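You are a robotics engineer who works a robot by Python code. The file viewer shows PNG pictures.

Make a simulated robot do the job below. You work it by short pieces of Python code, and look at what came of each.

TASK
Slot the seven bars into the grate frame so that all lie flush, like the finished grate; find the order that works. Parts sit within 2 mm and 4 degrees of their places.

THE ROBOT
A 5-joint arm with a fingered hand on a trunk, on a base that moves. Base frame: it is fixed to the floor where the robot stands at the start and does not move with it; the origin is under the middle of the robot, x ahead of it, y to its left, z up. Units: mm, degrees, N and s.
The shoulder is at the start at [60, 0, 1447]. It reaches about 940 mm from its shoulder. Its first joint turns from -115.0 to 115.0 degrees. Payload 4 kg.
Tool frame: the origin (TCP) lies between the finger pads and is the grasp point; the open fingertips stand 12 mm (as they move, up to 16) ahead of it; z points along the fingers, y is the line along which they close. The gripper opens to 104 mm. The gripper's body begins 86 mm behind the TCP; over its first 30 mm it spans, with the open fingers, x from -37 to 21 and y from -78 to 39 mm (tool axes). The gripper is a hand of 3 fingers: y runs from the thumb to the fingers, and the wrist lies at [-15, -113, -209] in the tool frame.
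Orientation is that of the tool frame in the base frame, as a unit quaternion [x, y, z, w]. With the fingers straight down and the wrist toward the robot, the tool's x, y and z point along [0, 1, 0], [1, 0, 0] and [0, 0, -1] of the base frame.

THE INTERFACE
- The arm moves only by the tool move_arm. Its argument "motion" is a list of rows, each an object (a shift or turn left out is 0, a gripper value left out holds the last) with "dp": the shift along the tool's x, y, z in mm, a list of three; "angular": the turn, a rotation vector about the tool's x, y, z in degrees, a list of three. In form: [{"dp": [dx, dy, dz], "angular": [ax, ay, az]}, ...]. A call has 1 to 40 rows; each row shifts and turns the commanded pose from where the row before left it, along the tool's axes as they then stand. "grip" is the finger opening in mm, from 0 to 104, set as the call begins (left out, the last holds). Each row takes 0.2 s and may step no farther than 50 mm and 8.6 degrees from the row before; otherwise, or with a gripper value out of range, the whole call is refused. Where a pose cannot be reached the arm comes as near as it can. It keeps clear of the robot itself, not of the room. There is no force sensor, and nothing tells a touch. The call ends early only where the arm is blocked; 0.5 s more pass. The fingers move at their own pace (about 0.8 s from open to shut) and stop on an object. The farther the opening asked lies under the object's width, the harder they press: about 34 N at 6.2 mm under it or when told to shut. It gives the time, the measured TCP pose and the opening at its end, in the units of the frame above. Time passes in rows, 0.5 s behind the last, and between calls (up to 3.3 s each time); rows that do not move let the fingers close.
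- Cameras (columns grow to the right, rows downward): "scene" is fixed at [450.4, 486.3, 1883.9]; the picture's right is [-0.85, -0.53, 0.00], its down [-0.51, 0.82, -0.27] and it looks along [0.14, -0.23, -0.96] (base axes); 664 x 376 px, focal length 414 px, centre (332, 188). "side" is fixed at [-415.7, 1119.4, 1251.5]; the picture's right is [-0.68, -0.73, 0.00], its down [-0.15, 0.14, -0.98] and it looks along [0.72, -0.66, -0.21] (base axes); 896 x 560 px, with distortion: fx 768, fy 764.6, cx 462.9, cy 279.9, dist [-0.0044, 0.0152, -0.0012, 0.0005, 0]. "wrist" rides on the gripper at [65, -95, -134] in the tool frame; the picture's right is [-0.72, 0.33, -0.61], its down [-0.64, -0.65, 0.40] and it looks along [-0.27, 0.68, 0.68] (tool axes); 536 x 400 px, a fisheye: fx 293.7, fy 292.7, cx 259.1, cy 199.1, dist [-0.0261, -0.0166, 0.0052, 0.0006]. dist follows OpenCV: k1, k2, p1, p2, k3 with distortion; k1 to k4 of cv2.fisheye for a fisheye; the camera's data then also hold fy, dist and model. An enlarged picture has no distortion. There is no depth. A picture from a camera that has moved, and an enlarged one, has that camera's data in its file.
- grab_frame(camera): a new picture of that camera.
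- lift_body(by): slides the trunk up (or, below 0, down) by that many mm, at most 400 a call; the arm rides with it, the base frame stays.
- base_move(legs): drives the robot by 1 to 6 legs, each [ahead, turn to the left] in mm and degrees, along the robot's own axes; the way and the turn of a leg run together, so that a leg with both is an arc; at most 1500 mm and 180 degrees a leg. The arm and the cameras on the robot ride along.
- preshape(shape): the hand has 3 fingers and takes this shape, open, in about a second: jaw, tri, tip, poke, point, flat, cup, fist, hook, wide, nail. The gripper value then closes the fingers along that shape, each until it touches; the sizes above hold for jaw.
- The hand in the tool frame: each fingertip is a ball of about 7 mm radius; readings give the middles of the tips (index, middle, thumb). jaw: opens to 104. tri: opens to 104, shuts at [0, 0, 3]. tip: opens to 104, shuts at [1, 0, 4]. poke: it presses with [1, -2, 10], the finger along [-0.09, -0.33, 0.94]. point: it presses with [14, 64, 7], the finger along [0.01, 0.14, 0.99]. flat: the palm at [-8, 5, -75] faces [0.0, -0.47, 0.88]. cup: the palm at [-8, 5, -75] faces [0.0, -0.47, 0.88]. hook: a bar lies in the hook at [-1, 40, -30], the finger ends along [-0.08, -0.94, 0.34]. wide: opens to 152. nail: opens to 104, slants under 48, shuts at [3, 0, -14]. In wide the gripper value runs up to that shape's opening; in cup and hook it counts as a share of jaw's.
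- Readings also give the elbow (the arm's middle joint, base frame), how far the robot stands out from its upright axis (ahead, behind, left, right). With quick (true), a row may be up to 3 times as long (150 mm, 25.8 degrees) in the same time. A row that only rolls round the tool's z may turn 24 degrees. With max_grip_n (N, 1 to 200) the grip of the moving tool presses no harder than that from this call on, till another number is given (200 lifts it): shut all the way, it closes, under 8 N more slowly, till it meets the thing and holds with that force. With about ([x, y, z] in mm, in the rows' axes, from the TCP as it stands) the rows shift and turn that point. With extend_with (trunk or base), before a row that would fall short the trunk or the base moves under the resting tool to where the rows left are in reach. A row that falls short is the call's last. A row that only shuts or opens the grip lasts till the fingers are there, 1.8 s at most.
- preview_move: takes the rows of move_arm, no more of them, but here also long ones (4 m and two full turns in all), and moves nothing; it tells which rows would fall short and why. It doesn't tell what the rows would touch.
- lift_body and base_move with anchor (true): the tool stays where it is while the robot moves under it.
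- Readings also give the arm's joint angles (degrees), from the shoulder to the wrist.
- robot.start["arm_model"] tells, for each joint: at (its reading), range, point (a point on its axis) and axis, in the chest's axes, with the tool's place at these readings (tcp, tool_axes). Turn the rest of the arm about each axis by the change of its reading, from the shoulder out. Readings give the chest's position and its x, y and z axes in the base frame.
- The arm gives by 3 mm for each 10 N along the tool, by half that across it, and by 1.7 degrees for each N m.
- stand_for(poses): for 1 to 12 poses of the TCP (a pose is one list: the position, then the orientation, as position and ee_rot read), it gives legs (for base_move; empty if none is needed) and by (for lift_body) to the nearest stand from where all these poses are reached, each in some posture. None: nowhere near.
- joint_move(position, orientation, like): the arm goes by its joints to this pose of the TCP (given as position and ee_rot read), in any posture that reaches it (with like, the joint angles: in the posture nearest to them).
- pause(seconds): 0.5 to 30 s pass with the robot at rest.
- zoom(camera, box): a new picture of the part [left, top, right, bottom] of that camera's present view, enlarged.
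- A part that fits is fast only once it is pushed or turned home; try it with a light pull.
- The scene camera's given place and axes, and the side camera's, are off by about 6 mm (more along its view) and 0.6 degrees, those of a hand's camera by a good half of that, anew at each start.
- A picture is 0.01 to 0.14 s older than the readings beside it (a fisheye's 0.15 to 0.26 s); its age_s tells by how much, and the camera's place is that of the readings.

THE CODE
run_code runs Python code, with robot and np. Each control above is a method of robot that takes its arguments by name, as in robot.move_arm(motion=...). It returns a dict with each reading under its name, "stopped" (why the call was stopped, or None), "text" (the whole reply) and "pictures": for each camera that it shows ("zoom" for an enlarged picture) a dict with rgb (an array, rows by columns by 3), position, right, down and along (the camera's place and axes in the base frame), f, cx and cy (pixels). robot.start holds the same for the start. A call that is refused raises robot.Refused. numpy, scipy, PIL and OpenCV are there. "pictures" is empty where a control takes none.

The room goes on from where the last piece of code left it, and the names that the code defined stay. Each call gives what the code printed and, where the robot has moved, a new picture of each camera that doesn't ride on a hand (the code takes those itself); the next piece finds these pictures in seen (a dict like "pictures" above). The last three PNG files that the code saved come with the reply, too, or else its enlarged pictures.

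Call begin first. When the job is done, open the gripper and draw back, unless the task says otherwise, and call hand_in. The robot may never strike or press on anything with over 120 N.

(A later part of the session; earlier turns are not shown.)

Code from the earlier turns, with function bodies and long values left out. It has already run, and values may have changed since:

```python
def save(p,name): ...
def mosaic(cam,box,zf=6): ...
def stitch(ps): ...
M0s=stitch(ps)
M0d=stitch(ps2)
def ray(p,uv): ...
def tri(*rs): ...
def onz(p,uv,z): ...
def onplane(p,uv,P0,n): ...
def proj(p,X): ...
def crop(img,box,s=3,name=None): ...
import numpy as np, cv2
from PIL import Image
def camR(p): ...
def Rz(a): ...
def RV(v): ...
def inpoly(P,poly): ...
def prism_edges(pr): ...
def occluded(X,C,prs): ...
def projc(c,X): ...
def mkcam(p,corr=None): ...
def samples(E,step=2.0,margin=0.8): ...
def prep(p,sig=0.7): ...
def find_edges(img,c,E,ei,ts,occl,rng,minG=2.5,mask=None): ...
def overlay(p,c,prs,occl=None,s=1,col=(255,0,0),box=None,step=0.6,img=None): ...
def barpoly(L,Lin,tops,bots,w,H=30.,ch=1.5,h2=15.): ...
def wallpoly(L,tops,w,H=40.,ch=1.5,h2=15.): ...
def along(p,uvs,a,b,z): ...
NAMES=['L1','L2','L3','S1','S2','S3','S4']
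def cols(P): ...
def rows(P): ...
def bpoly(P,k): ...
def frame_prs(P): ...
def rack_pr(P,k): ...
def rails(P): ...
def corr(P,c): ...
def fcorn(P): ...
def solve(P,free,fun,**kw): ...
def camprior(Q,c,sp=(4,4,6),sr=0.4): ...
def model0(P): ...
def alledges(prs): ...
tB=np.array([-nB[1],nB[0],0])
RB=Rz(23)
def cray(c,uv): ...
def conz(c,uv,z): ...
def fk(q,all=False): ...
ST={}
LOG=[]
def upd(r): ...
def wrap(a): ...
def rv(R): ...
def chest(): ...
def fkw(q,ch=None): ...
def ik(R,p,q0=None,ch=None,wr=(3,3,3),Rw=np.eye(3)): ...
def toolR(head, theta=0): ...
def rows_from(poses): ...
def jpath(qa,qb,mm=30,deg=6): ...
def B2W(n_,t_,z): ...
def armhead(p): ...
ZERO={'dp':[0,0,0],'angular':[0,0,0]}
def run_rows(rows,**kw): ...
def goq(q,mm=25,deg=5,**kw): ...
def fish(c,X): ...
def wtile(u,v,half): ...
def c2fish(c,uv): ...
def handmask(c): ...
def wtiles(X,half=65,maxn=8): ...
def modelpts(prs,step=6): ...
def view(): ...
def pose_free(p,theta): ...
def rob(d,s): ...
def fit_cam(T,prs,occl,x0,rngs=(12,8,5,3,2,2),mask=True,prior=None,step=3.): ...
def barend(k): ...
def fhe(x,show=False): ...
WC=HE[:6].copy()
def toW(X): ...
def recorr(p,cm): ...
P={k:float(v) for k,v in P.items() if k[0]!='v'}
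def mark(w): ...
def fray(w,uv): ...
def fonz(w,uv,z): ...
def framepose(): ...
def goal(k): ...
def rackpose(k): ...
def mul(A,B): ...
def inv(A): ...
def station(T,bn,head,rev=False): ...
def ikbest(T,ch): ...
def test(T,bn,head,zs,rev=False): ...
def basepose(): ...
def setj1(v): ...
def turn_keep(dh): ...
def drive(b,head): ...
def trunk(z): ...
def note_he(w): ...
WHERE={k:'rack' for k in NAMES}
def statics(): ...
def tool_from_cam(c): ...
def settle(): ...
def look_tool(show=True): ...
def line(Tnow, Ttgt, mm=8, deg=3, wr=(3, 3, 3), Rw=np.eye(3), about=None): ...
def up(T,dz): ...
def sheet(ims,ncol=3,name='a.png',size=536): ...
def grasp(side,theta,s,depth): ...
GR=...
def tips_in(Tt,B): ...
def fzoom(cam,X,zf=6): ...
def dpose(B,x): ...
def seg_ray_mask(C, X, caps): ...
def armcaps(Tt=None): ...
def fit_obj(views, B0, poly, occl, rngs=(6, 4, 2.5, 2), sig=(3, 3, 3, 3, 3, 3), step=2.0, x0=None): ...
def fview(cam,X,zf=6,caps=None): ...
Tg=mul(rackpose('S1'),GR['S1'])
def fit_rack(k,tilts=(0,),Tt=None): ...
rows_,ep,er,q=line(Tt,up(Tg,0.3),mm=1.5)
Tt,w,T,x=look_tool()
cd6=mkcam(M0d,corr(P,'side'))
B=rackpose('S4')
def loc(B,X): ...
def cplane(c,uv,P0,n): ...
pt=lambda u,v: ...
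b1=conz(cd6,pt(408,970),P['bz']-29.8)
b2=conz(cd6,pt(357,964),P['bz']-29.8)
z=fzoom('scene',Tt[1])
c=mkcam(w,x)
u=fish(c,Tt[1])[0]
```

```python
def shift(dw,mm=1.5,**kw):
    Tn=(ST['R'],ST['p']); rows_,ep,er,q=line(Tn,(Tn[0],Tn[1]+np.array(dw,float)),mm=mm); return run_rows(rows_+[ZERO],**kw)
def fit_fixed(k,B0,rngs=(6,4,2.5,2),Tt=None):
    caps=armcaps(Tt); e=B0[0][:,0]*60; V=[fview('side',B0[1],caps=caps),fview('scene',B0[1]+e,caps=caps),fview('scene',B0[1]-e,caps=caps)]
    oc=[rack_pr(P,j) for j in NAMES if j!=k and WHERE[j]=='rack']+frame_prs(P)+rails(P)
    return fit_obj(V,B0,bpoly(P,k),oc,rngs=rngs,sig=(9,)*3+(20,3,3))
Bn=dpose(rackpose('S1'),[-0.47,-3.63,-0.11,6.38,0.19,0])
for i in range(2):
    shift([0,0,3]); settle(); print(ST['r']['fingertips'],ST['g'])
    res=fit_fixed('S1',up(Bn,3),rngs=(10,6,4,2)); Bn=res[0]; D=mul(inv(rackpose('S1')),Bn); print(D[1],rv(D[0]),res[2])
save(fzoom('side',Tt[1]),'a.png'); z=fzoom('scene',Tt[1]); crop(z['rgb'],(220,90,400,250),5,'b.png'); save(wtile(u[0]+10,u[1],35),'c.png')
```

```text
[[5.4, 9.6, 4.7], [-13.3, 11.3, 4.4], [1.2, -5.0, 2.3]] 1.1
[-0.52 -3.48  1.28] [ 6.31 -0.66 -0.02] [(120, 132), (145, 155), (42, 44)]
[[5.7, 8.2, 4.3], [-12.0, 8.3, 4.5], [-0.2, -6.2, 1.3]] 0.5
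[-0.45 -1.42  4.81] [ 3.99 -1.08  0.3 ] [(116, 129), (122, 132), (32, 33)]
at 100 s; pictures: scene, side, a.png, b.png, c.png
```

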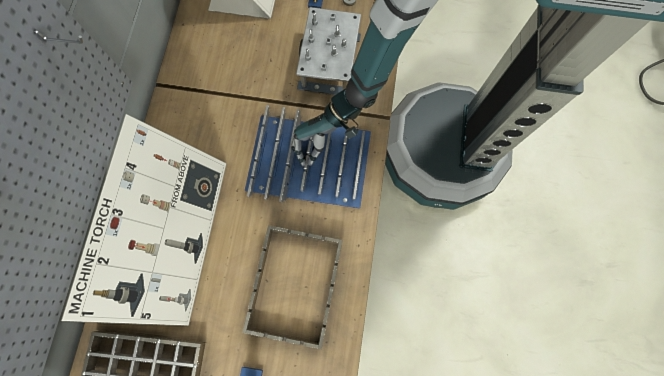

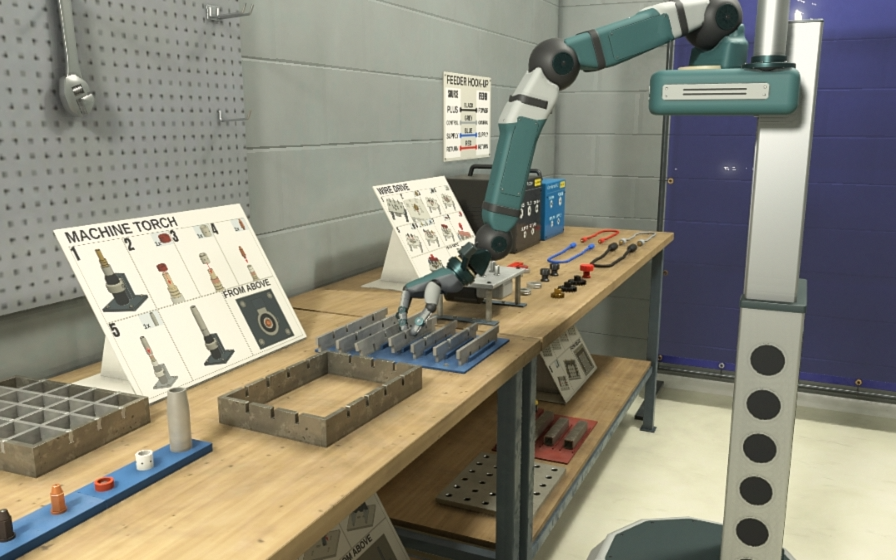

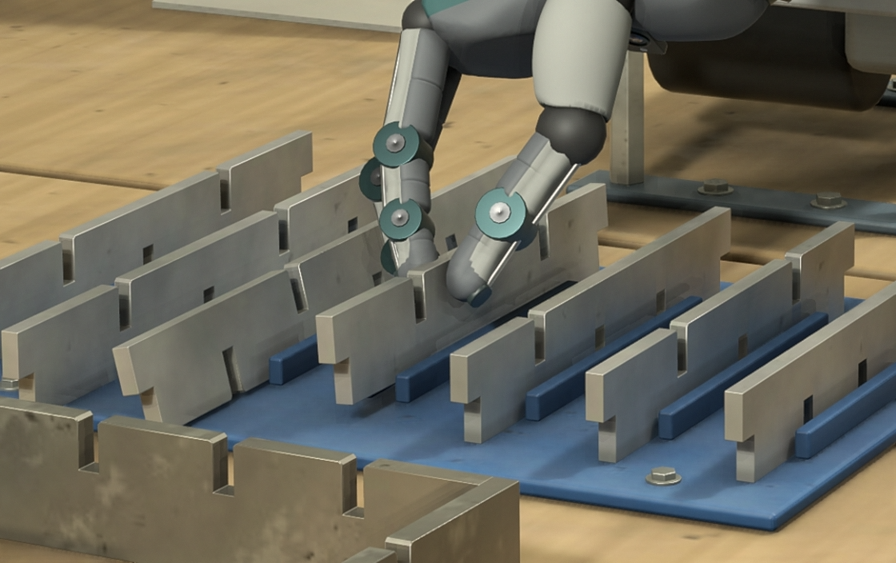

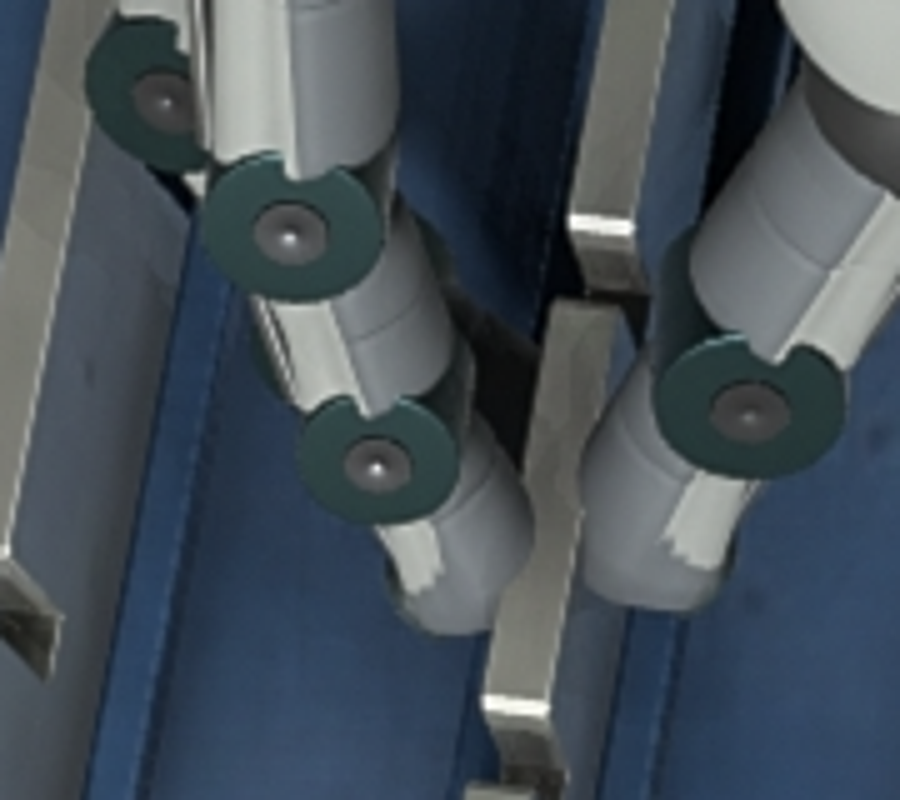

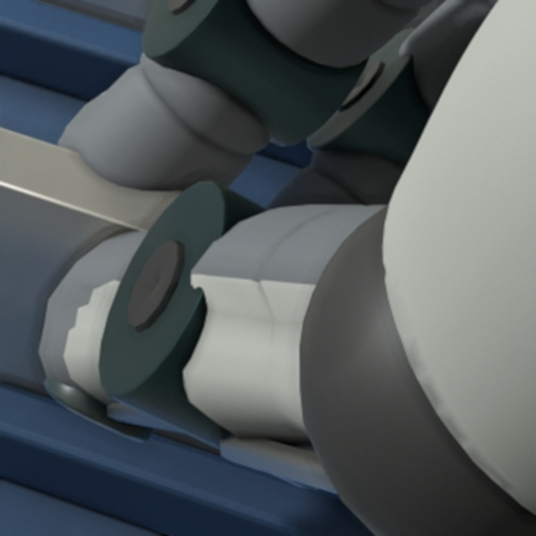

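```python
RACKX={'L3':np.array([0.11,5.81,-0.02,-12.81,0.05,0.01])}
def rack_now(k): return dpose(rackpose(k),RACKX.get(k,np.zeros(6)))
def statics():
    prs=frame_prs(P)
    for k in NAMES:
        if WHERE[k]=='rack': prs.append(rack_now(k)+(bpoly(P,k),P['th']))
        elif WHERE[k]=='frame': prs.append(goal(k)+(bpoly(P,k),P['th']))
    return prs
HANDPOLY=np.array([(212,280),(216,250),(220,222),(236,205),(256,186),(280,156),(332,118),(348,110),(440,133),(500,155),(540,160),(540,405),(460,405),(455,354),(415,330),(386,272),(345,290),(300,312),(242,305)],float)
HOLD={}
def look_bar(k,fixed=True,rngs=(8,5,3,2,2),verbose=True,nstat=5):
    settle(); prs=statics(); poly=bpoly(P,k)
    B0=mul((ST['R'],ST['p']),HOLD['G']); pr=B0+(poly,P['th'])
    ends=np.array([B0[1]+B0[0]@[s*(poly[:,0].max()-d),y,zz] for s in (-1,1) for d in (0,10,20,30,40) for y in (-3,3) for zz in (0,-15,-30,-45)])
    w,Tb=wtiles(np.r_[modelpts([pr],5),ends],half=55,maxn=5); note_he(w)
    near=modelpts(prs); near=near[np.linalg.norm(near-ST['p'],axis=1)<260]
    T=Tb+(wtiles(near,half=65,maxn=nstat)[1] if len(near) else [])
    x,ni,na=fit_cam(T,prs,prs+rails(P)+[pr],WC,rngs=(8,5,3,2)) if len(near) else (WC,0,0)
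    Tt=tool_from_cam(mkcam(w,x)); B0=mul(Tt,HOLD['G'])
    V=[(z,mkcam(z,x),handmask(mkcam(z,x))) for z in T]; VF=[]
    if fixed:
        caps=armcaps(Tt); e=B0[0][:,0]*poly[:,0].max()*0.62
        VF=[fview(c,B0[1]+s*e-[0,0,20],caps=caps) for c in ('side','scene') for s in (-1,1)]
    B,xb,inl,sd=fit_obj(V+VF,B0,poly,prs+rails(P),rngs=rngs,sig=(4,4,4,6,4,4))
    if len(near):
        x,ni,na=fit_cam(T,prs,prs+rails(P)+[B+(poly,P['th'])],x,rngs=(2,)); Tt=tool_from_cam(mkcam(w,x))
    Bw,xw,inlw,sdw=fit_obj([(z,mkcam(z,x),handmask(mkcam(z,x))) for z in T],B,poly,prs+rails(P),rngs=(3,2),sig=(4,4,4,6,4,4))
    HOLD.update(G=mul(inv(Tt),B),B=B,Bw=Bw,Tt=Tt,T=T,x=x,w=w,VF=VF,k=k)
    if verbose:
        print('cam inl %d/%d'%(ni,na),'tool vis-read',(Tt[1]-ST['p'])@RB,'| bar inl wrist',np.sum(inl[:len(V)],0),'fixed',inl[len(V):]); print('  moved in hand',xb,'sd',sd,'\n  wrist only',xw,'sd',sdw)
    return B,Tt
def show_hold(name='a.png',n=5):
    k=HOLD['k']; pr=HOLD['B']+(bpoly(P,k),P['th']); prs=statics(); ims=[HOLD['w']['rgb']]
    for z in HOLD['T'][:n]:
        c=mkcam(z,HOLD['x']); im=overlay(z,c,prs,prs+rails(P)+[pr],col=(0,255,0),step=1.0); ims.append(overlay(z,c,[pr],prs+rails(P)+[pr],img=im,step=0.8))
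    sheet(ims,name=name)
def rel(B,A):
    D=mul(inv(A),B); return np.r_[D[1],rv(D[0])]
WHERE['S1']='hand'; HOLD['G']=mul(inv((ST['R'],ST['p'])),Bn)
B,Tt=look_bar('S1'); print('bar vs rack',rel(B,rackpose('S1')),'\ntips',tips_in(Tt,B),ST['g'])
shift([0,0,2.5]); B,Tt=look_bar('S1'); print('bar vs rack',rel(B,rackpose('S1')),'\ntips',tips_in(Tt,B),ST['g'])
show_hold()
```

```text
cam inl 794/1103 tool vis-read [ 0.99 -0.67 -0.66] | bar inl wrist [109 157] fixed [(115, 130), (114, 129), (42, 43), (119, 129)]
  moved in hand [ 0.6   0.99  0.73 -0.05  0.3  -0.11] sd [0.02 0.02 0.03 0.06 0.02 0.01] 
  wrist only [ 0.26 -0.03  0.01  0.11  0.3  -0.21] sd [0.04 0.05 0.06 0.09 0.05 0.03]
bar vs rack [-0.42 -1.43  5.04  3.86 -0.89  0.28] 
tips [[ 20.35  -7.16  -3.32]
 [  6.02  -7.85 -13.7 ]
 [ 13.89   7.18  -5.22]] 0.5
cam inl 743/1018 tool vis-read [-0.16  0.78  0.11] | bar inl wrist [139 193] fixed [(121, 138), (121, 139), (43, 44), (117, 129)]
  moved in hand [-0.2   0.08 -0.24 -0.35 -0.42 -0.12] sd [0.02 0.02 0.02 0.06 0.02 0.01] 
  wrist only [ 0.26  0.05  0.13  0.01  0.31 -0.21] sd [0.04 0.04 0.05 0.08 0.04 0.03]
bar vs rack [-1.15 -1.06  7.26  3.48 -1.31  0.1 ] 
tips [[ 20.53  -7.18  -3.28]
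 [  6.13  -7.83 -13.55]
 [ 14.02   7.17  -5.04]] 0.6
at 102 s; pictures: scene, side, a.png
```

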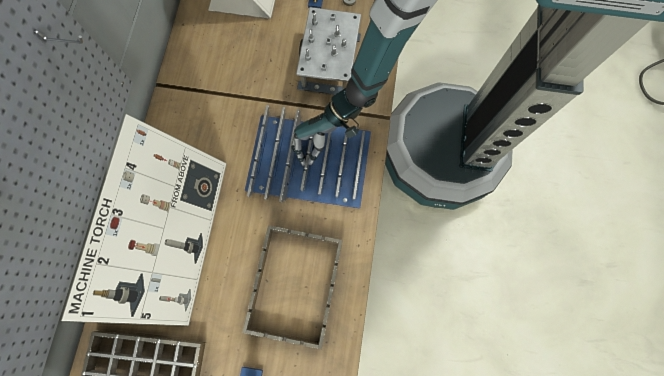

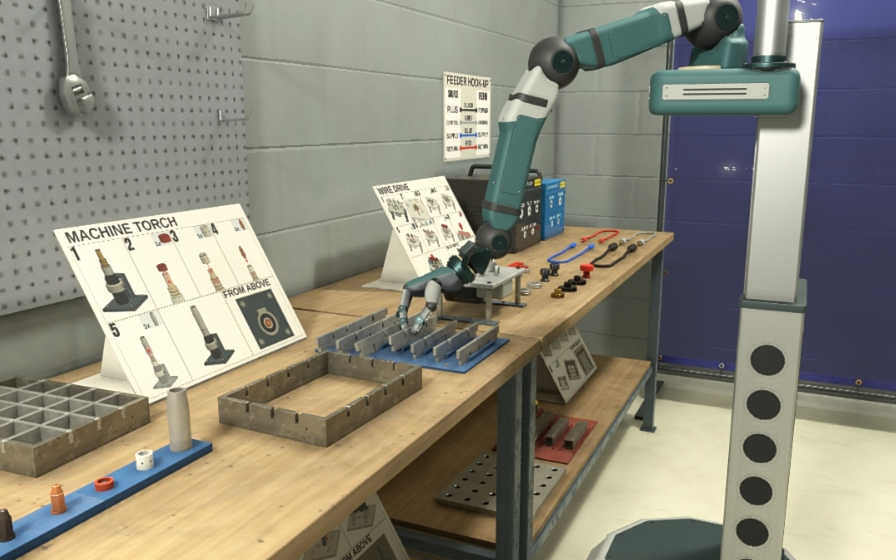

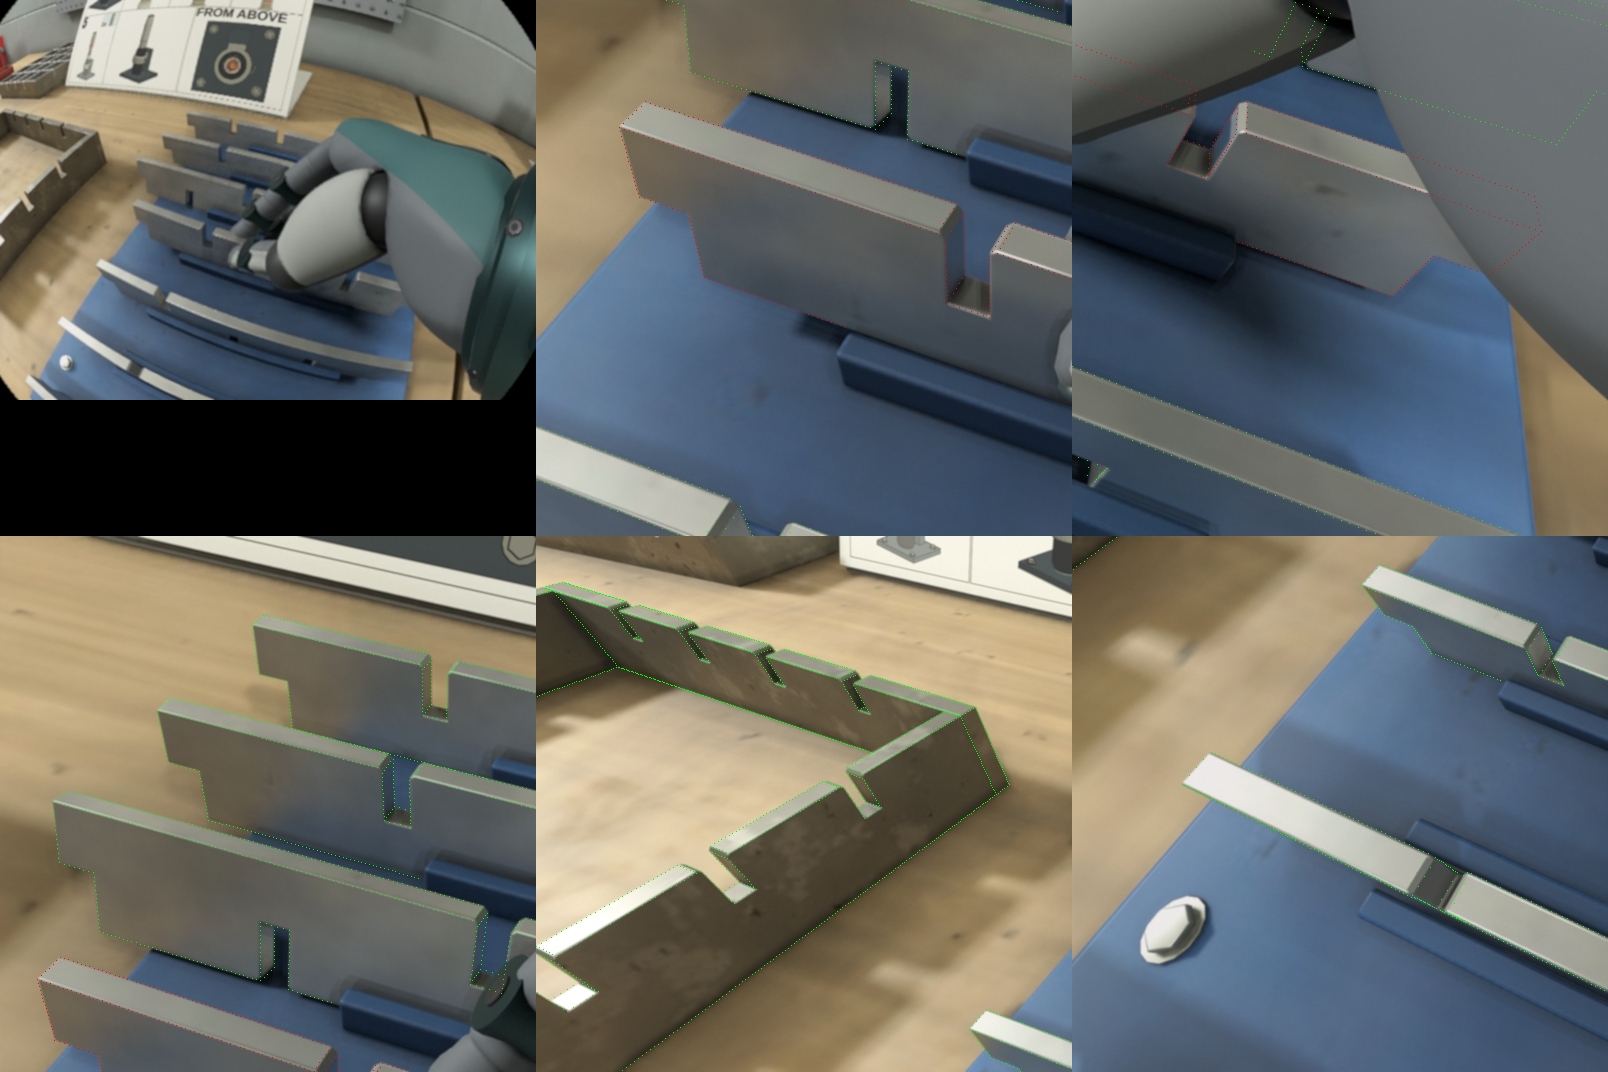

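```python
robot.pause(seconds=6); B,Tt=look_bar('S1'); print('bar vs rack',rel(B,rackpose('S1')),'\ntips',tips_in(Tt,B),ST['g'])
shift([0,0,6]); B,Tt=look_bar('S1'); print('bar vs rack',rel(B,rackpose('S1')),'\ntips',tips_in(Tt,B),ST['g'])
robot.pause(seconds=6); B,Tt=look_bar('S1'); print('bar vs rack',rel(B,rackpose('S1')),'\ntips',tips_in(Tt,B),ST['g'])
save(HOLD['VF'][0][0],'a.png')
```

```text
cam inl 751/1024 tool vis-read [-0.25  0.67  0.16] | bar inl wrist [143 197] fixed [(127, 140), (127, 139), (51, 52), (122, 136)]
  moved in hand [-0.9   1.04 -0.79 -4.44 -1.1   0.96] sd [0.02 0.02 0.02 0.05 0.02 0.01] 
  wrist only [ 0.22  0.04  0.1   0.05  0.32 -0.19] sd [0.03 0.04 0.06 0.07 0.05 0.03]
bar vs rack [-2.07  0.29  6.66 -0.94 -2.46  0.98] 
tips [[ 20.14  -7.51  -4.02]
 [  4.64  -7.54 -12.7 ]
 [ 14.49   7.04  -5.67]] 0.8
cam inl 825/1137 tool vis-read [-1.21  0.17 -0.61] | bar inl wrist [134 186] fixed [(159, 170), (165, 174), (52, 53), (133, 143)]
  moved in hand [-0.11 -0.33 -0.1   0.72 -0.34  1.45] sd [0.02 0.02 0.02 0.05 0.02 0.01] 
  wrist only [ 0.29  0.01  0.1   0.02  0.32 -0.21] sd [0.03 0.04 0.06 0.06 0.05 0.03]
bar vs rack [-1.94  0.06 13.11 -0.23 -2.74  2.48] 
tips [[ 20.04  -7.74  -3.94]
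 [  5.51  -7.73 -13.54]
 [ 14.75   6.93  -5.75]] 0.8
cam inl 815/1136 tool vis-read [-1.17  0.19 -0.53] | bar inl wrist [14 21] fixed [(30, 59), (34, 55), (17, 29), (33, 60)]
  moved in hand [ 0.07  1.3  -0.32  2.04  0.63 -1.  ] sd [0.04 0.05 0.05 0.18 0.05 0.05] 
  wrist only [-0.19  0.02  0.06 -0.17 -0.46  0.4 ] sd [0.16 0.23 0.33 0.36 0.45 0.31]
bar vs rack [-1.89  1.32 12.86  1.82 -2.05  1.54] 
tips [[ 19.74  -5.78  -2.43]
 [  8.34 -11.91 -10.82]
 [ 14.66   5.5   -4.96]] 1.3
at 118 s; pictures: scene, side, a.png
```

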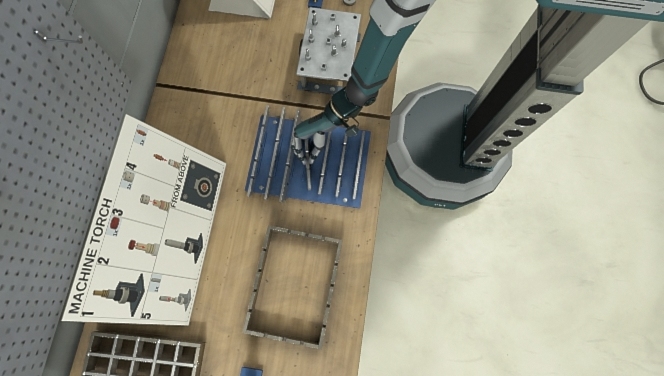

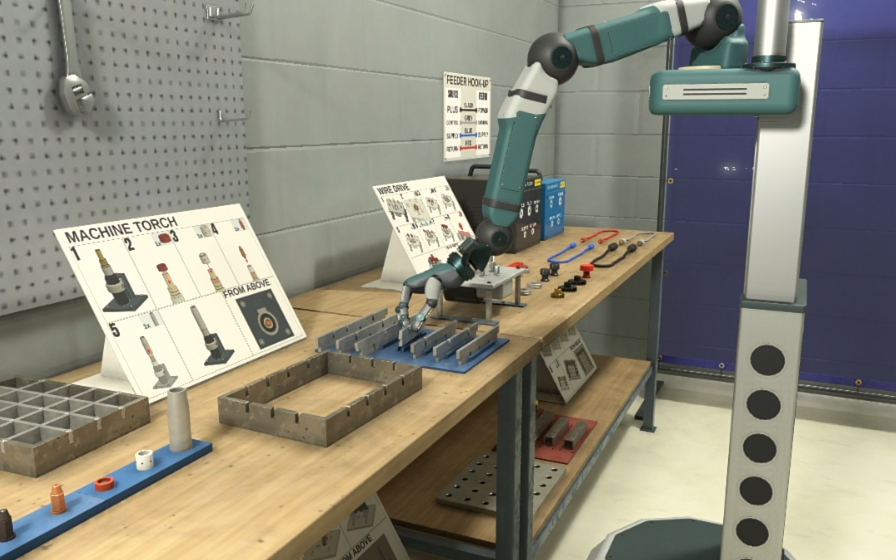

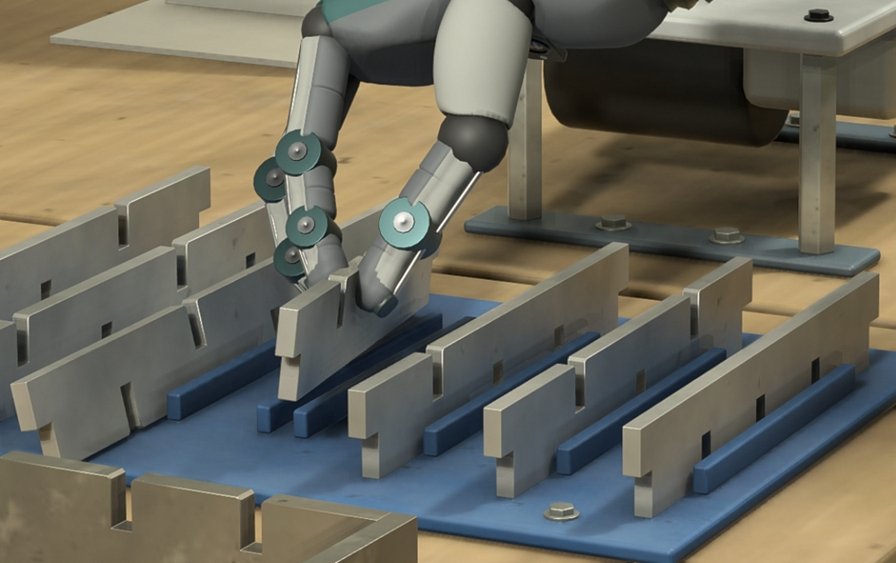

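```python
for L in LOG[-12:]: print(L['clock'],L['fingertips'],L['grip_width'])
def refit(k,B0,starts,Tt=None):
    caps=armcaps(Tt); poly=bpoly(P,k); e=B0[0][:,0]*poly[:,0].max()*0.55
    V=[fview('side',B0[1],caps=caps),fview('scene',B0[1]+e,caps=caps),fview('scene',B0[1]-e,caps=caps)]; oc=statics()+rails(P); best=None
    for x0 in starts:
        res=fit_obj(V,dpose(B0,x0),poly,oc,rngs=(14,10,6,4,2.5,2),sig=(9,9,9,10,10,10)); sc=sum(i for i,_ in res[2])
        if best is None or sc>best[0]: best=(sc,res)
    return best[1],V
res,V=refit('S1',up(rackpose('S1'),13),[[0,-2,0,r_,-3,y_] for r_ in (-8,-3) for y_ in (10,13,16)],Tt); B=res[0]; print(rel(B,rackpose('S1')),res[2]); print(tips_in(Tt,B))
HOLD['G']=mul(inv(Tt),B); pr=B+(bpoly(P,'S1'),6.)
z=fzoom('scene',Tt[1]); Image.fromarray(overlay(z,mkcam(z,corr(P,'scene')),[pr],s=2,step=1.5)).save('b.png'); save(wtile(u[0]+10,u[1],45),'c.png')
```

```text
97.4 [[5.4, 9.6, 4.7], [-12.9, 11.1, 3.9], [1.1, -5.5, 2.5]] 1.2
98.1 [[5.4, 9.6, 4.7], [-13.3, 11.3, 4.4], [1.2, -5.0, 2.3]] 1.1
98.7 [[5.4, 9.6, 4.7], [-13.3, 11.3, 4.4], [1.2, -5.0, 2.3]] 1.1
99.6 [[5.7, 8.2, 4.3], [-12.0, 8.3, 4.5], [-0.2, -6.2, 1.3]] 0.5
100.2 [[5.7, 8.2, 4.3], [-12.0, 8.3, 4.5], [-0.2, -6.2, 1.3]] 0.5
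100.8 [[5.7, 8.2, 4.3], [-12.0, 8.3, 4.5], [-0.2, -6.2, 1.3]] 0.5
101.5 [[5.7, 8.2, 4.3], [-12.0, 8.3, 4.5], [-0.2, -6.2, 1.3]] 0.6
102.1 [[5.7, 8.2, 4.3], [-12.0, 8.3, 4.5], [-0.2, -6.2, 1.3]] 0.6
108.7 [[4.5, 7.4, 4.1], [-13.2, 7.9, 2.7], [-1.5, -7.0, 2.4]] 0.8
110.3 [[4.5, 7.4, 4.1], [-12.9, 8.1, 4.1], [-1.5, -7.0, 2.4]] 0.8
110.9 [[4.5, 7.4, 4.1], [-12.9, 8.1, 4.1], [-1.5, -7.0, 2.4]] 0.8
117.5 [[4.5, 4.4, 3.2], [-9.6, 10.6, 4.0], [-1.2, -6.8, 2.0]] 1.3
[-1.82 -2.17 12.3  -4.65 -5.99 13.2 ] [(135, 140), (133, 158), (49, 52)]
[[ 18.74  -5.96  -3.67]
 [  5.9   -8.66 -11.77]
 [ 16.     6.33  -4.65]]
at 118 s; pictures: b.png, c.png
```

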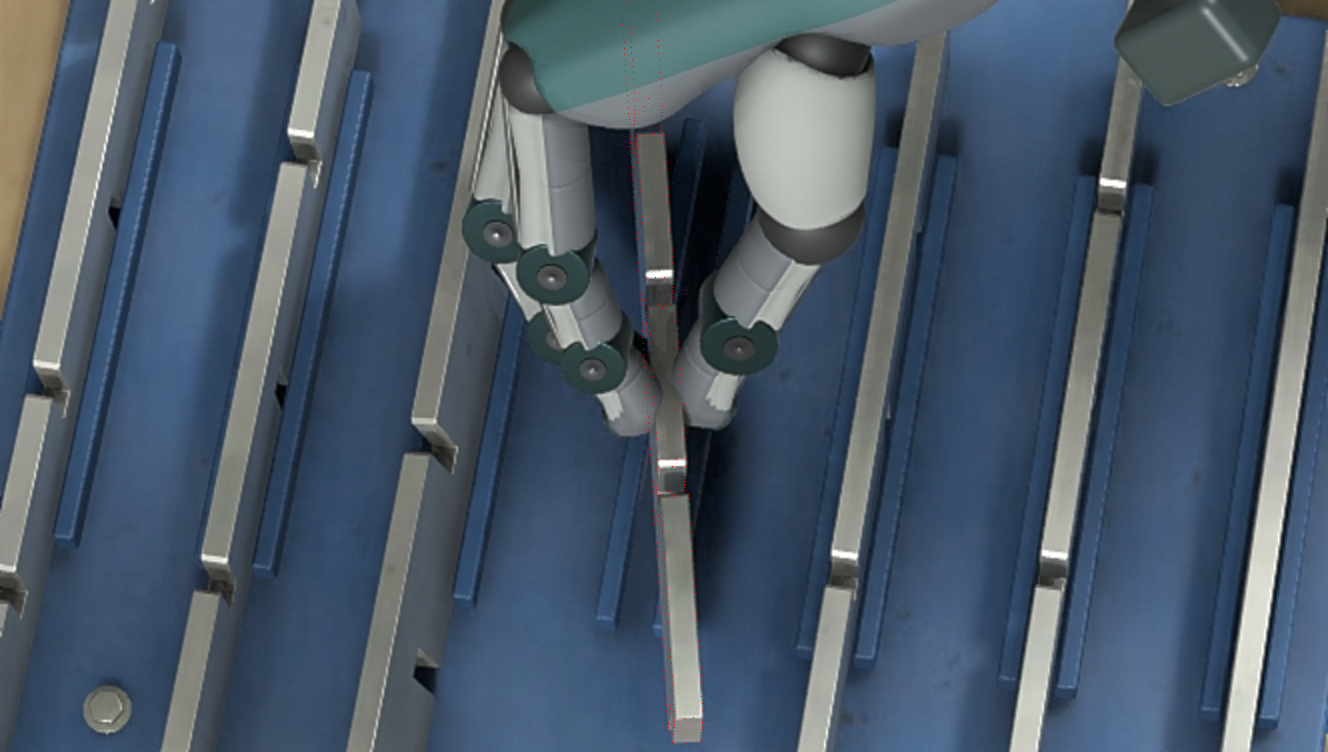

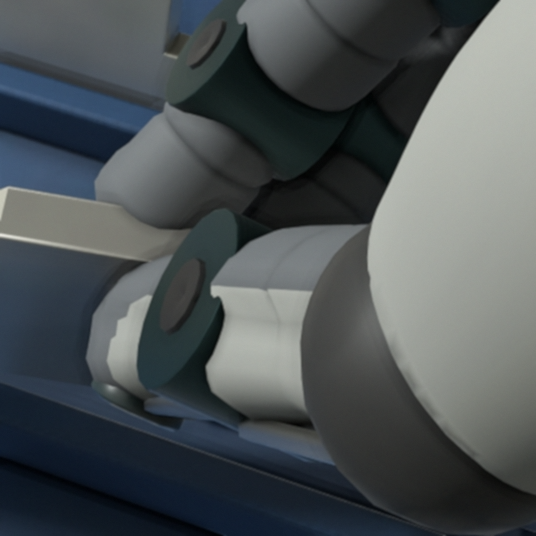

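```python
def track(k,ref,starts=([0]*6,),lab=''):
    Tt=(ST['R'],ST['p']); res,V=refit(k,mul(Tt,HOLD['G']),starts); HOLD['G']=mul(inv(Tt),res[0]); HOLD['B']=res[0]; HOLD['V']=V
    print(lab,'t=%.1f'%ST['r']['clock'],rel(res[0],ref),[i for i,_ in res[2]],ST['r']['fingertips'],ST['g']); return res[0]
HOLD['G']=mul(inv((ST['R'],ST['p'])),B)
r=run_rows([ZERO]*2,max_grip_n=22); print(r['text'])
B=track('S1',rackpose('S1'),[[0]*6,[0,0,0,0,0,-4],[0,0,0,0,0,-9]])
save(HOLD['V'][0][0],'a.png'); save(fzoom('scene',Tt[1]),'b.png')
```

```text
clock: 118.4
position: [688.1, 222.1, 866.3]
ee_rot: [0.526, 0.792, 0.171, -0.259]
grip_width: 1.3
shape: jaw
fingertips: [[6.3, 7.0, 3.8], [-11.2, 8.4, 2.4], [2.0, -7.5, 3.6]]
joint angles: [-37.7, 97.5, 0.0, 70.1, 0.0, -37.4, 50.7]
elbow: [582.7, -43.6, 1363.1]
joints allow a turn about the tool's z of: [0.0, 0.0]
trunk travel left (down, up): [-960.0, 30.0]
robot x, y, heading: [363.7, -360.0, 23.3]
stands out: [575.0, 286.0, 425.0, 326.0]
chest position: [364.8, -357.9, 1448.1]
chest axes: [[0.9185, 0.3954, -0.0003], [-0.3954, 0.9185, -0.0003], [0.0001, 0.0004, 1.0]]
 t=118.4 [-0.57 -4.35 10.9   1.35 -6.93  4.02] [98, 62, 16] [[6.3, 7.0, 3.8], [-11.2, 8.4, 2.4], [2.0, -7.5, 3.6]] 1.3
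at 118 s; pictures: scene, side, a.png, b.png
```

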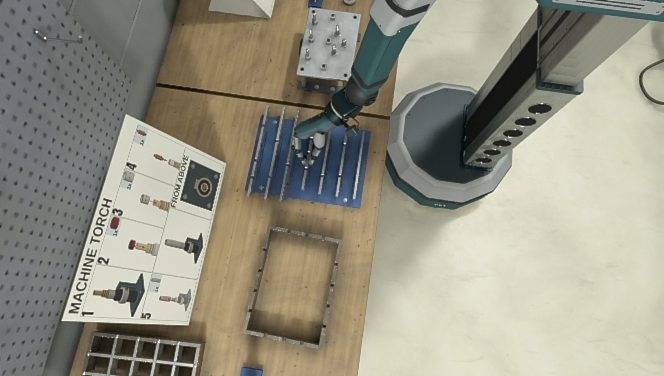

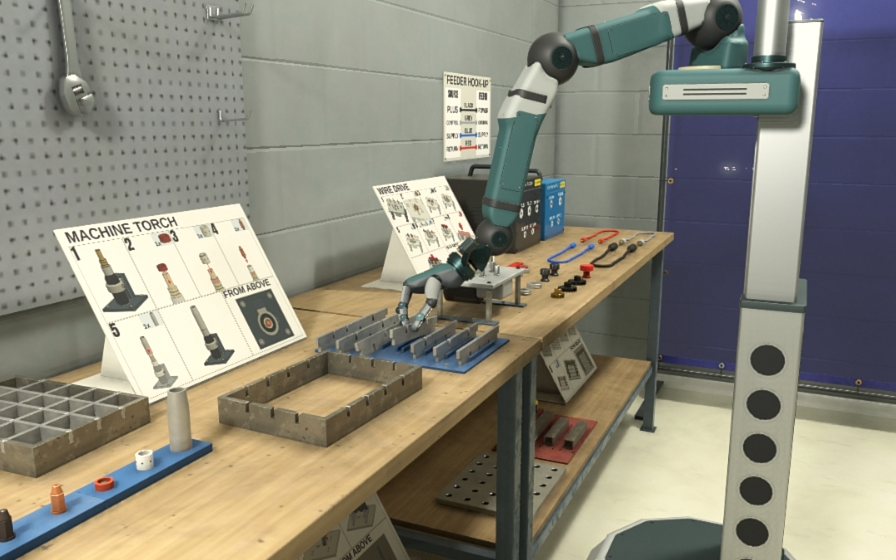

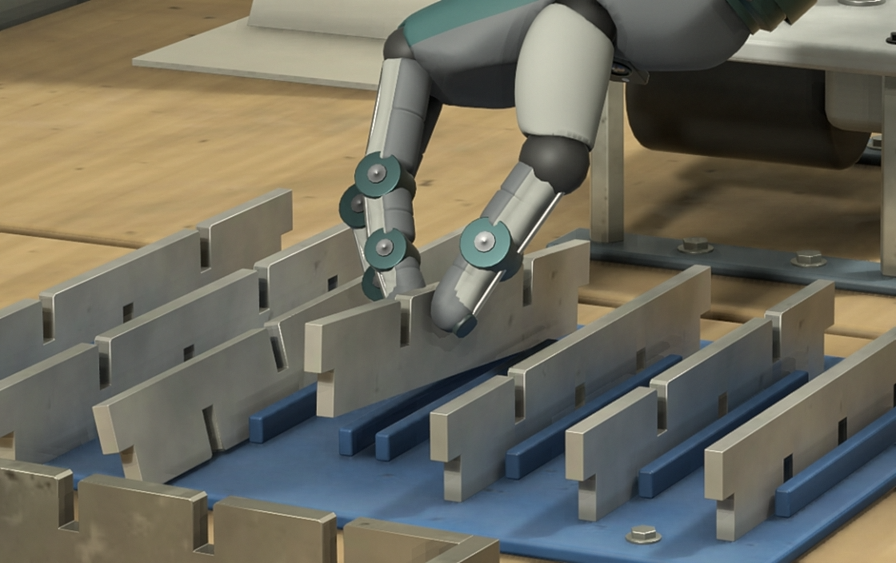

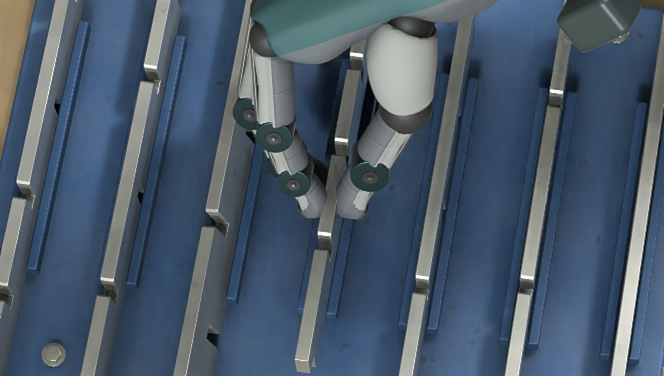

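```python
HOLD['G']=mul(inv((ST['R'],ST['p'])),dpose(rackpose('S1'),[-1,-1,12,2,-5,0]))
B=track('S1',rackpose('S1'),[[0,y,0,0,p_,0] for y in (0,-2) for p_ in (-1,1,2.5)])
for i in range(4):
    upd(robot.pause(seconds=1.5)); B=track('S1',rackpose('S1'))
pr=B+(bpoly(P,'S1'),6.); V=HOLD['V']; Image.fromarray(overlay(V[0][0],V[0][1],[pr],step=1.5)).save('a.png')
```

```text
t=118.4 [-0.63  1.1  13.23  0.52 -5.64  0.71] [167, 144, 53] [[6.3, 7.0, 3.8], [-11.2, 8.4, 2.4], [2.0, -7.5, 3.6]] 1.3
 t=119.9 [-0.39  1.2  12.2  -0.12 -8.13  0.84] [158, 146, 61] [[6.3, 7.0, 3.8], [-11.2, 9.1, 4.1], [2.0, -7.5, 3.6]] 0.8
 t=121.4 [-0.62  0.96 12.02 -0.25 -8.16  1.26] [157, 156, 74] [[6.3, 7.0, 3.8], [-11.2, 9.1, 4.1], [1.4, -8.5, 3.1]] 0.9
 t=122.9 [-0.97  0.71 11.91 -0.23 -8.09  1.61] [155, 147, 69] [[6.3, 7.0, 3.8], [-11.2, 9.1, 4.1], [1.4, -8.5, 3.1]] 0.8
 t=124.4 [-0.98  0.67 11.93 -0.19 -8.1   1.59] [154, 149, 68] [[6.3, 7.0, 3.8], [-11.2, 9.1, 4.1], [1.4, -8.5, 3.1]] 0.8
at 124 s; pictures: scene, side, a.png
```

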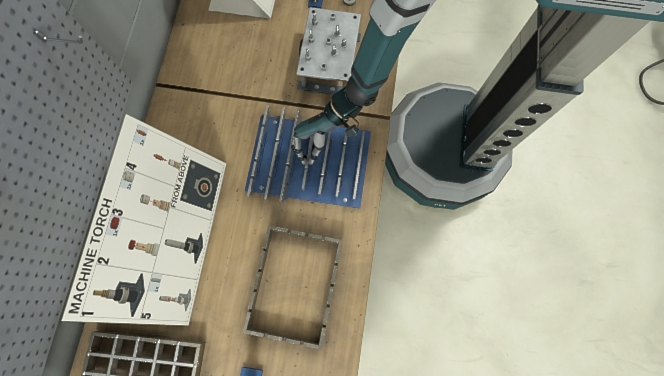

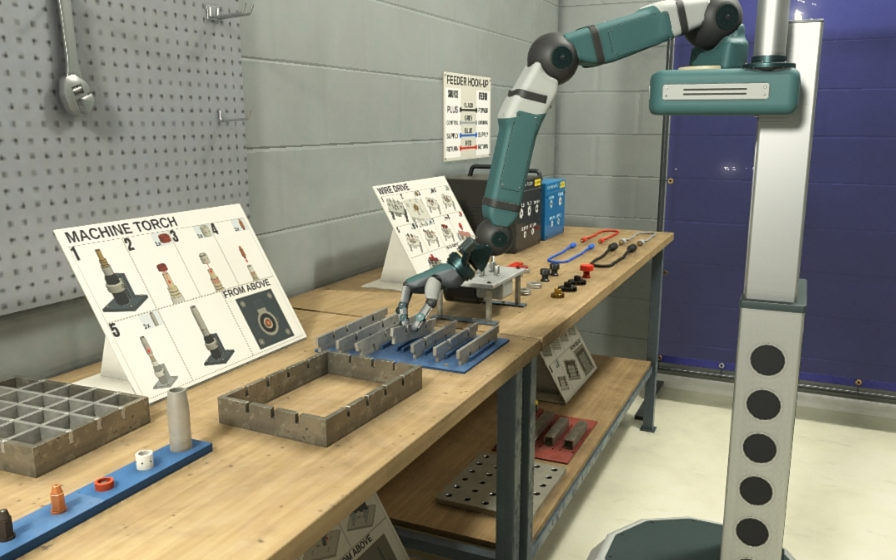

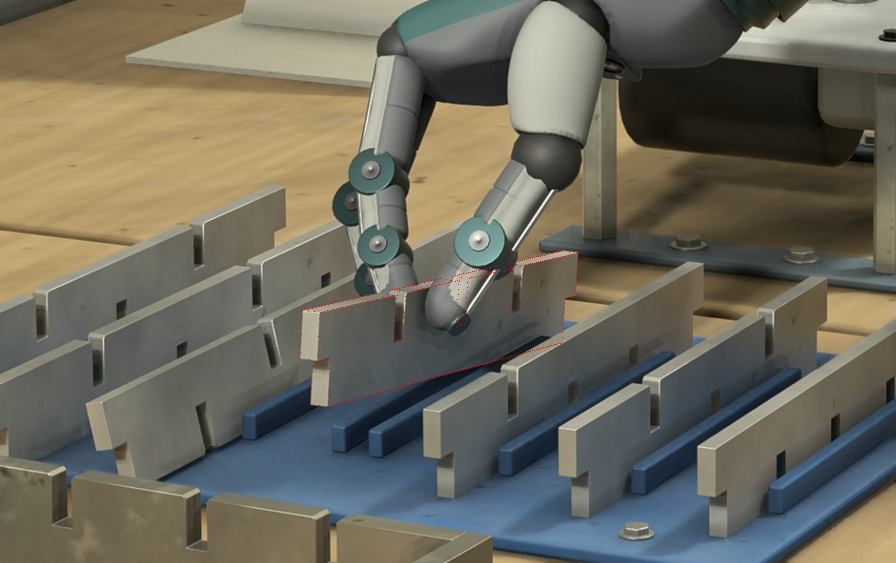

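```python
RS=rackpose('S1')[0]
shift(RS@[0,-0.9,-3],mm=1); B=track('S1',rackpose('S1'),[[0,0,0,0,2,0],[0]*6])
shift(RS@[0,0,-3],mm=1); B=track('S1',rackpose('S1'),[[0,0,0,0,2,0],[0]*6])
pr=B+(bpoly(P,'S1'),6.); V=HOLD['V']; Image.fromarray(overlay(V[0][0],V[0][1],[pr],step=1.5)).save('a.png'); save(fzoom('scene',Tt[1]),'b.png')
```

```text
t=125.4 [-1.26  0.27 10.29 -0.2  -6.97  1.26] [151, 152, 75] [[6.3, 7.0, 3.8], [-11.2, 9.1, 4.1], [-0.1, -8.2, 2.8]] 0.9
 t=126.6 [-1.11 -0.36  7.01 -0.13 -4.68  0.67] [138, 149, 63] [[6.3, 7.0, 3.8], [-11.2, 9.1, 4.1], [0.8, -8.3, 2.8]] 0.8
at 127 s; pictures: scene, side, a.png, b.png
```

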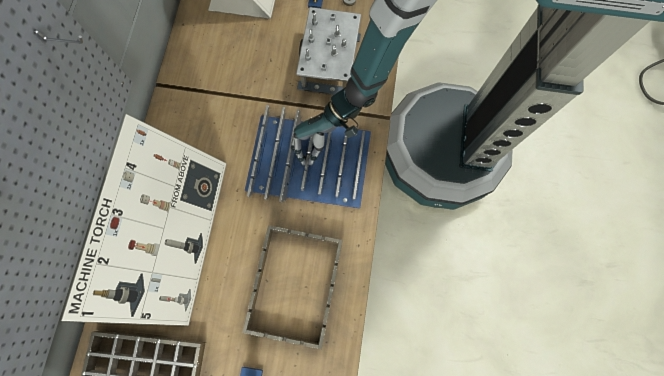

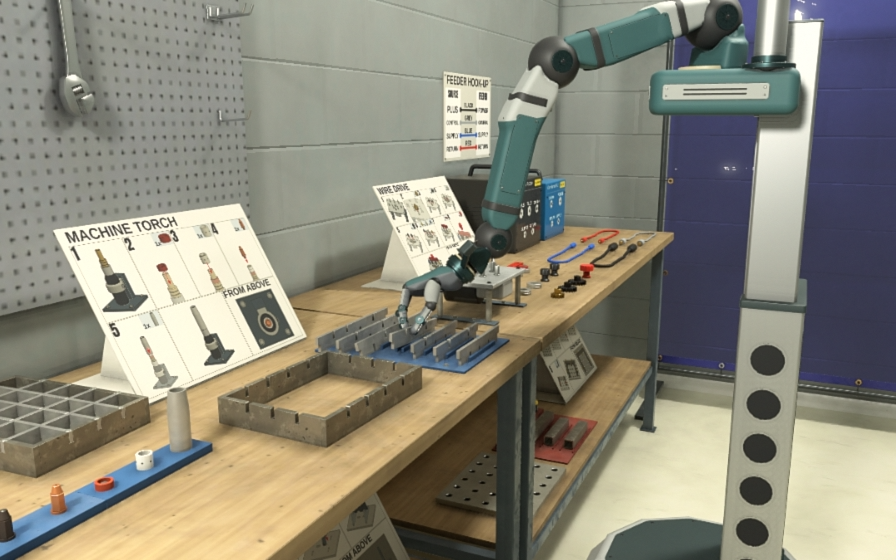

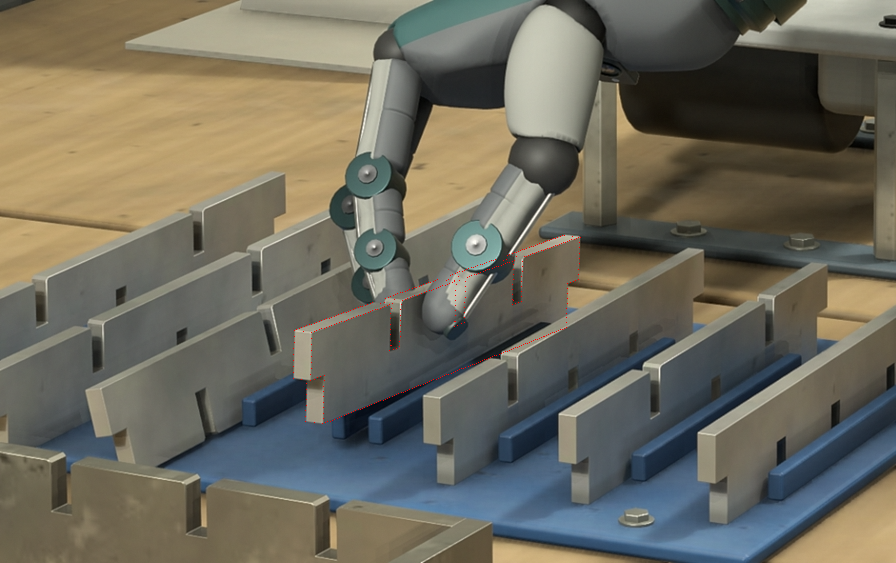

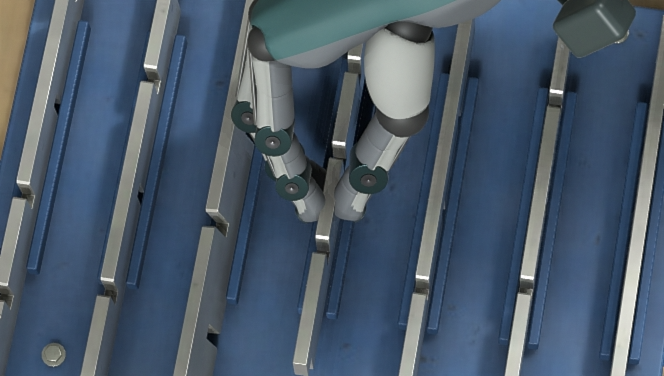

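```python
shift(RS@[0,0.2,-3],mm=1); B=track('S1',rackpose('S1'),[[0,0,0,0,2,0],[0]*6])
shift(RS@[0,0,-2.5],mm=1); B=track('S1',rackpose('S1'),[[0,0,0,0,2,0],[0]*6])
run_rows([ZERO]*3,grip=10); settle(); B=track('S1',rackpose('S1'),[[0,0,-1,0,1,0],[0]*6])
shift([0,0,30],mm=3); WHERE['S1']='rack'; RACKX['S1']=fit_rack('S1',(0,5,-5))[1]
ims=[]
for g in (14,10,6,3,0):
    run_rows([ZERO]*3,grip=g); settle(); print(g,ST['g'],ST['r']['fingertips'])
    if g in (10,0): ims.append(fzoom('side',ST['p'])['rgb'][100:420,280:620]); ims.append(wtile(u[0]+5,u[1]-5,40)['rgb']); ims.append(fzoom('scene',ST['p'])['rgb'][70:290,210:450])
sheet(ims)
```

```text
t=128.4 [-0.99  0.5   5.43 -1.15 -3.64  0.96] [128, 140, 58] [[6.3, 7.0, 3.8], [-10.3, 8.4, 3.4], [0.0, -8.2, 2.5]] 0.3
 t=129.6 [ 0.45  0.41  3.13 -1.06 -2.1   0.93] [123, 127, 50] [[6.3, 7.0, 3.8], [-10.3, 8.4, 3.4], [0.9, -7.1, 2.8]] 0.2
 t=131.6 [ 0.75 -0.05 -0.2  -6.04 -0.34  0.92] [57, 158, 76] [[6.5, 11.9, 4.6], [-11.7, 12.1, 3.2], [-0.2, -12.3, 2.4]] 8.9
S1 [ 0.83 -0.03  0.08 -0.17 -0.05  0.9 ] [(231, 259), (130, 144), (78, 84)]
14 12.9 [[6.0, 14.6, 4.1], [-10.5, 13.5, 3.4], [-0.2, -15.4, 4.0]]
10 9.0 [[7.0, 12.5, 4.0], [-11.4, 12.4, 3.8], [0.0, -13.1, 3.2]]
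6 6.6 [[6.4, 10.3, 4.2], [-10.4, 10.3, 3.5], [0.6, -11.2, 3.3]]
3 3.8 [[6.4, 8.3, 4.0], [-11.6, 8.7, 3.9], [0.0, -10.0, 2.9]]
0 0.1 [[7.4, 3.0, 4.8], [-12.5, 1.2, 3.2], [-0.8, -1.5, 2.2]]
at 142 s; pictures: scene, side, a.png
```

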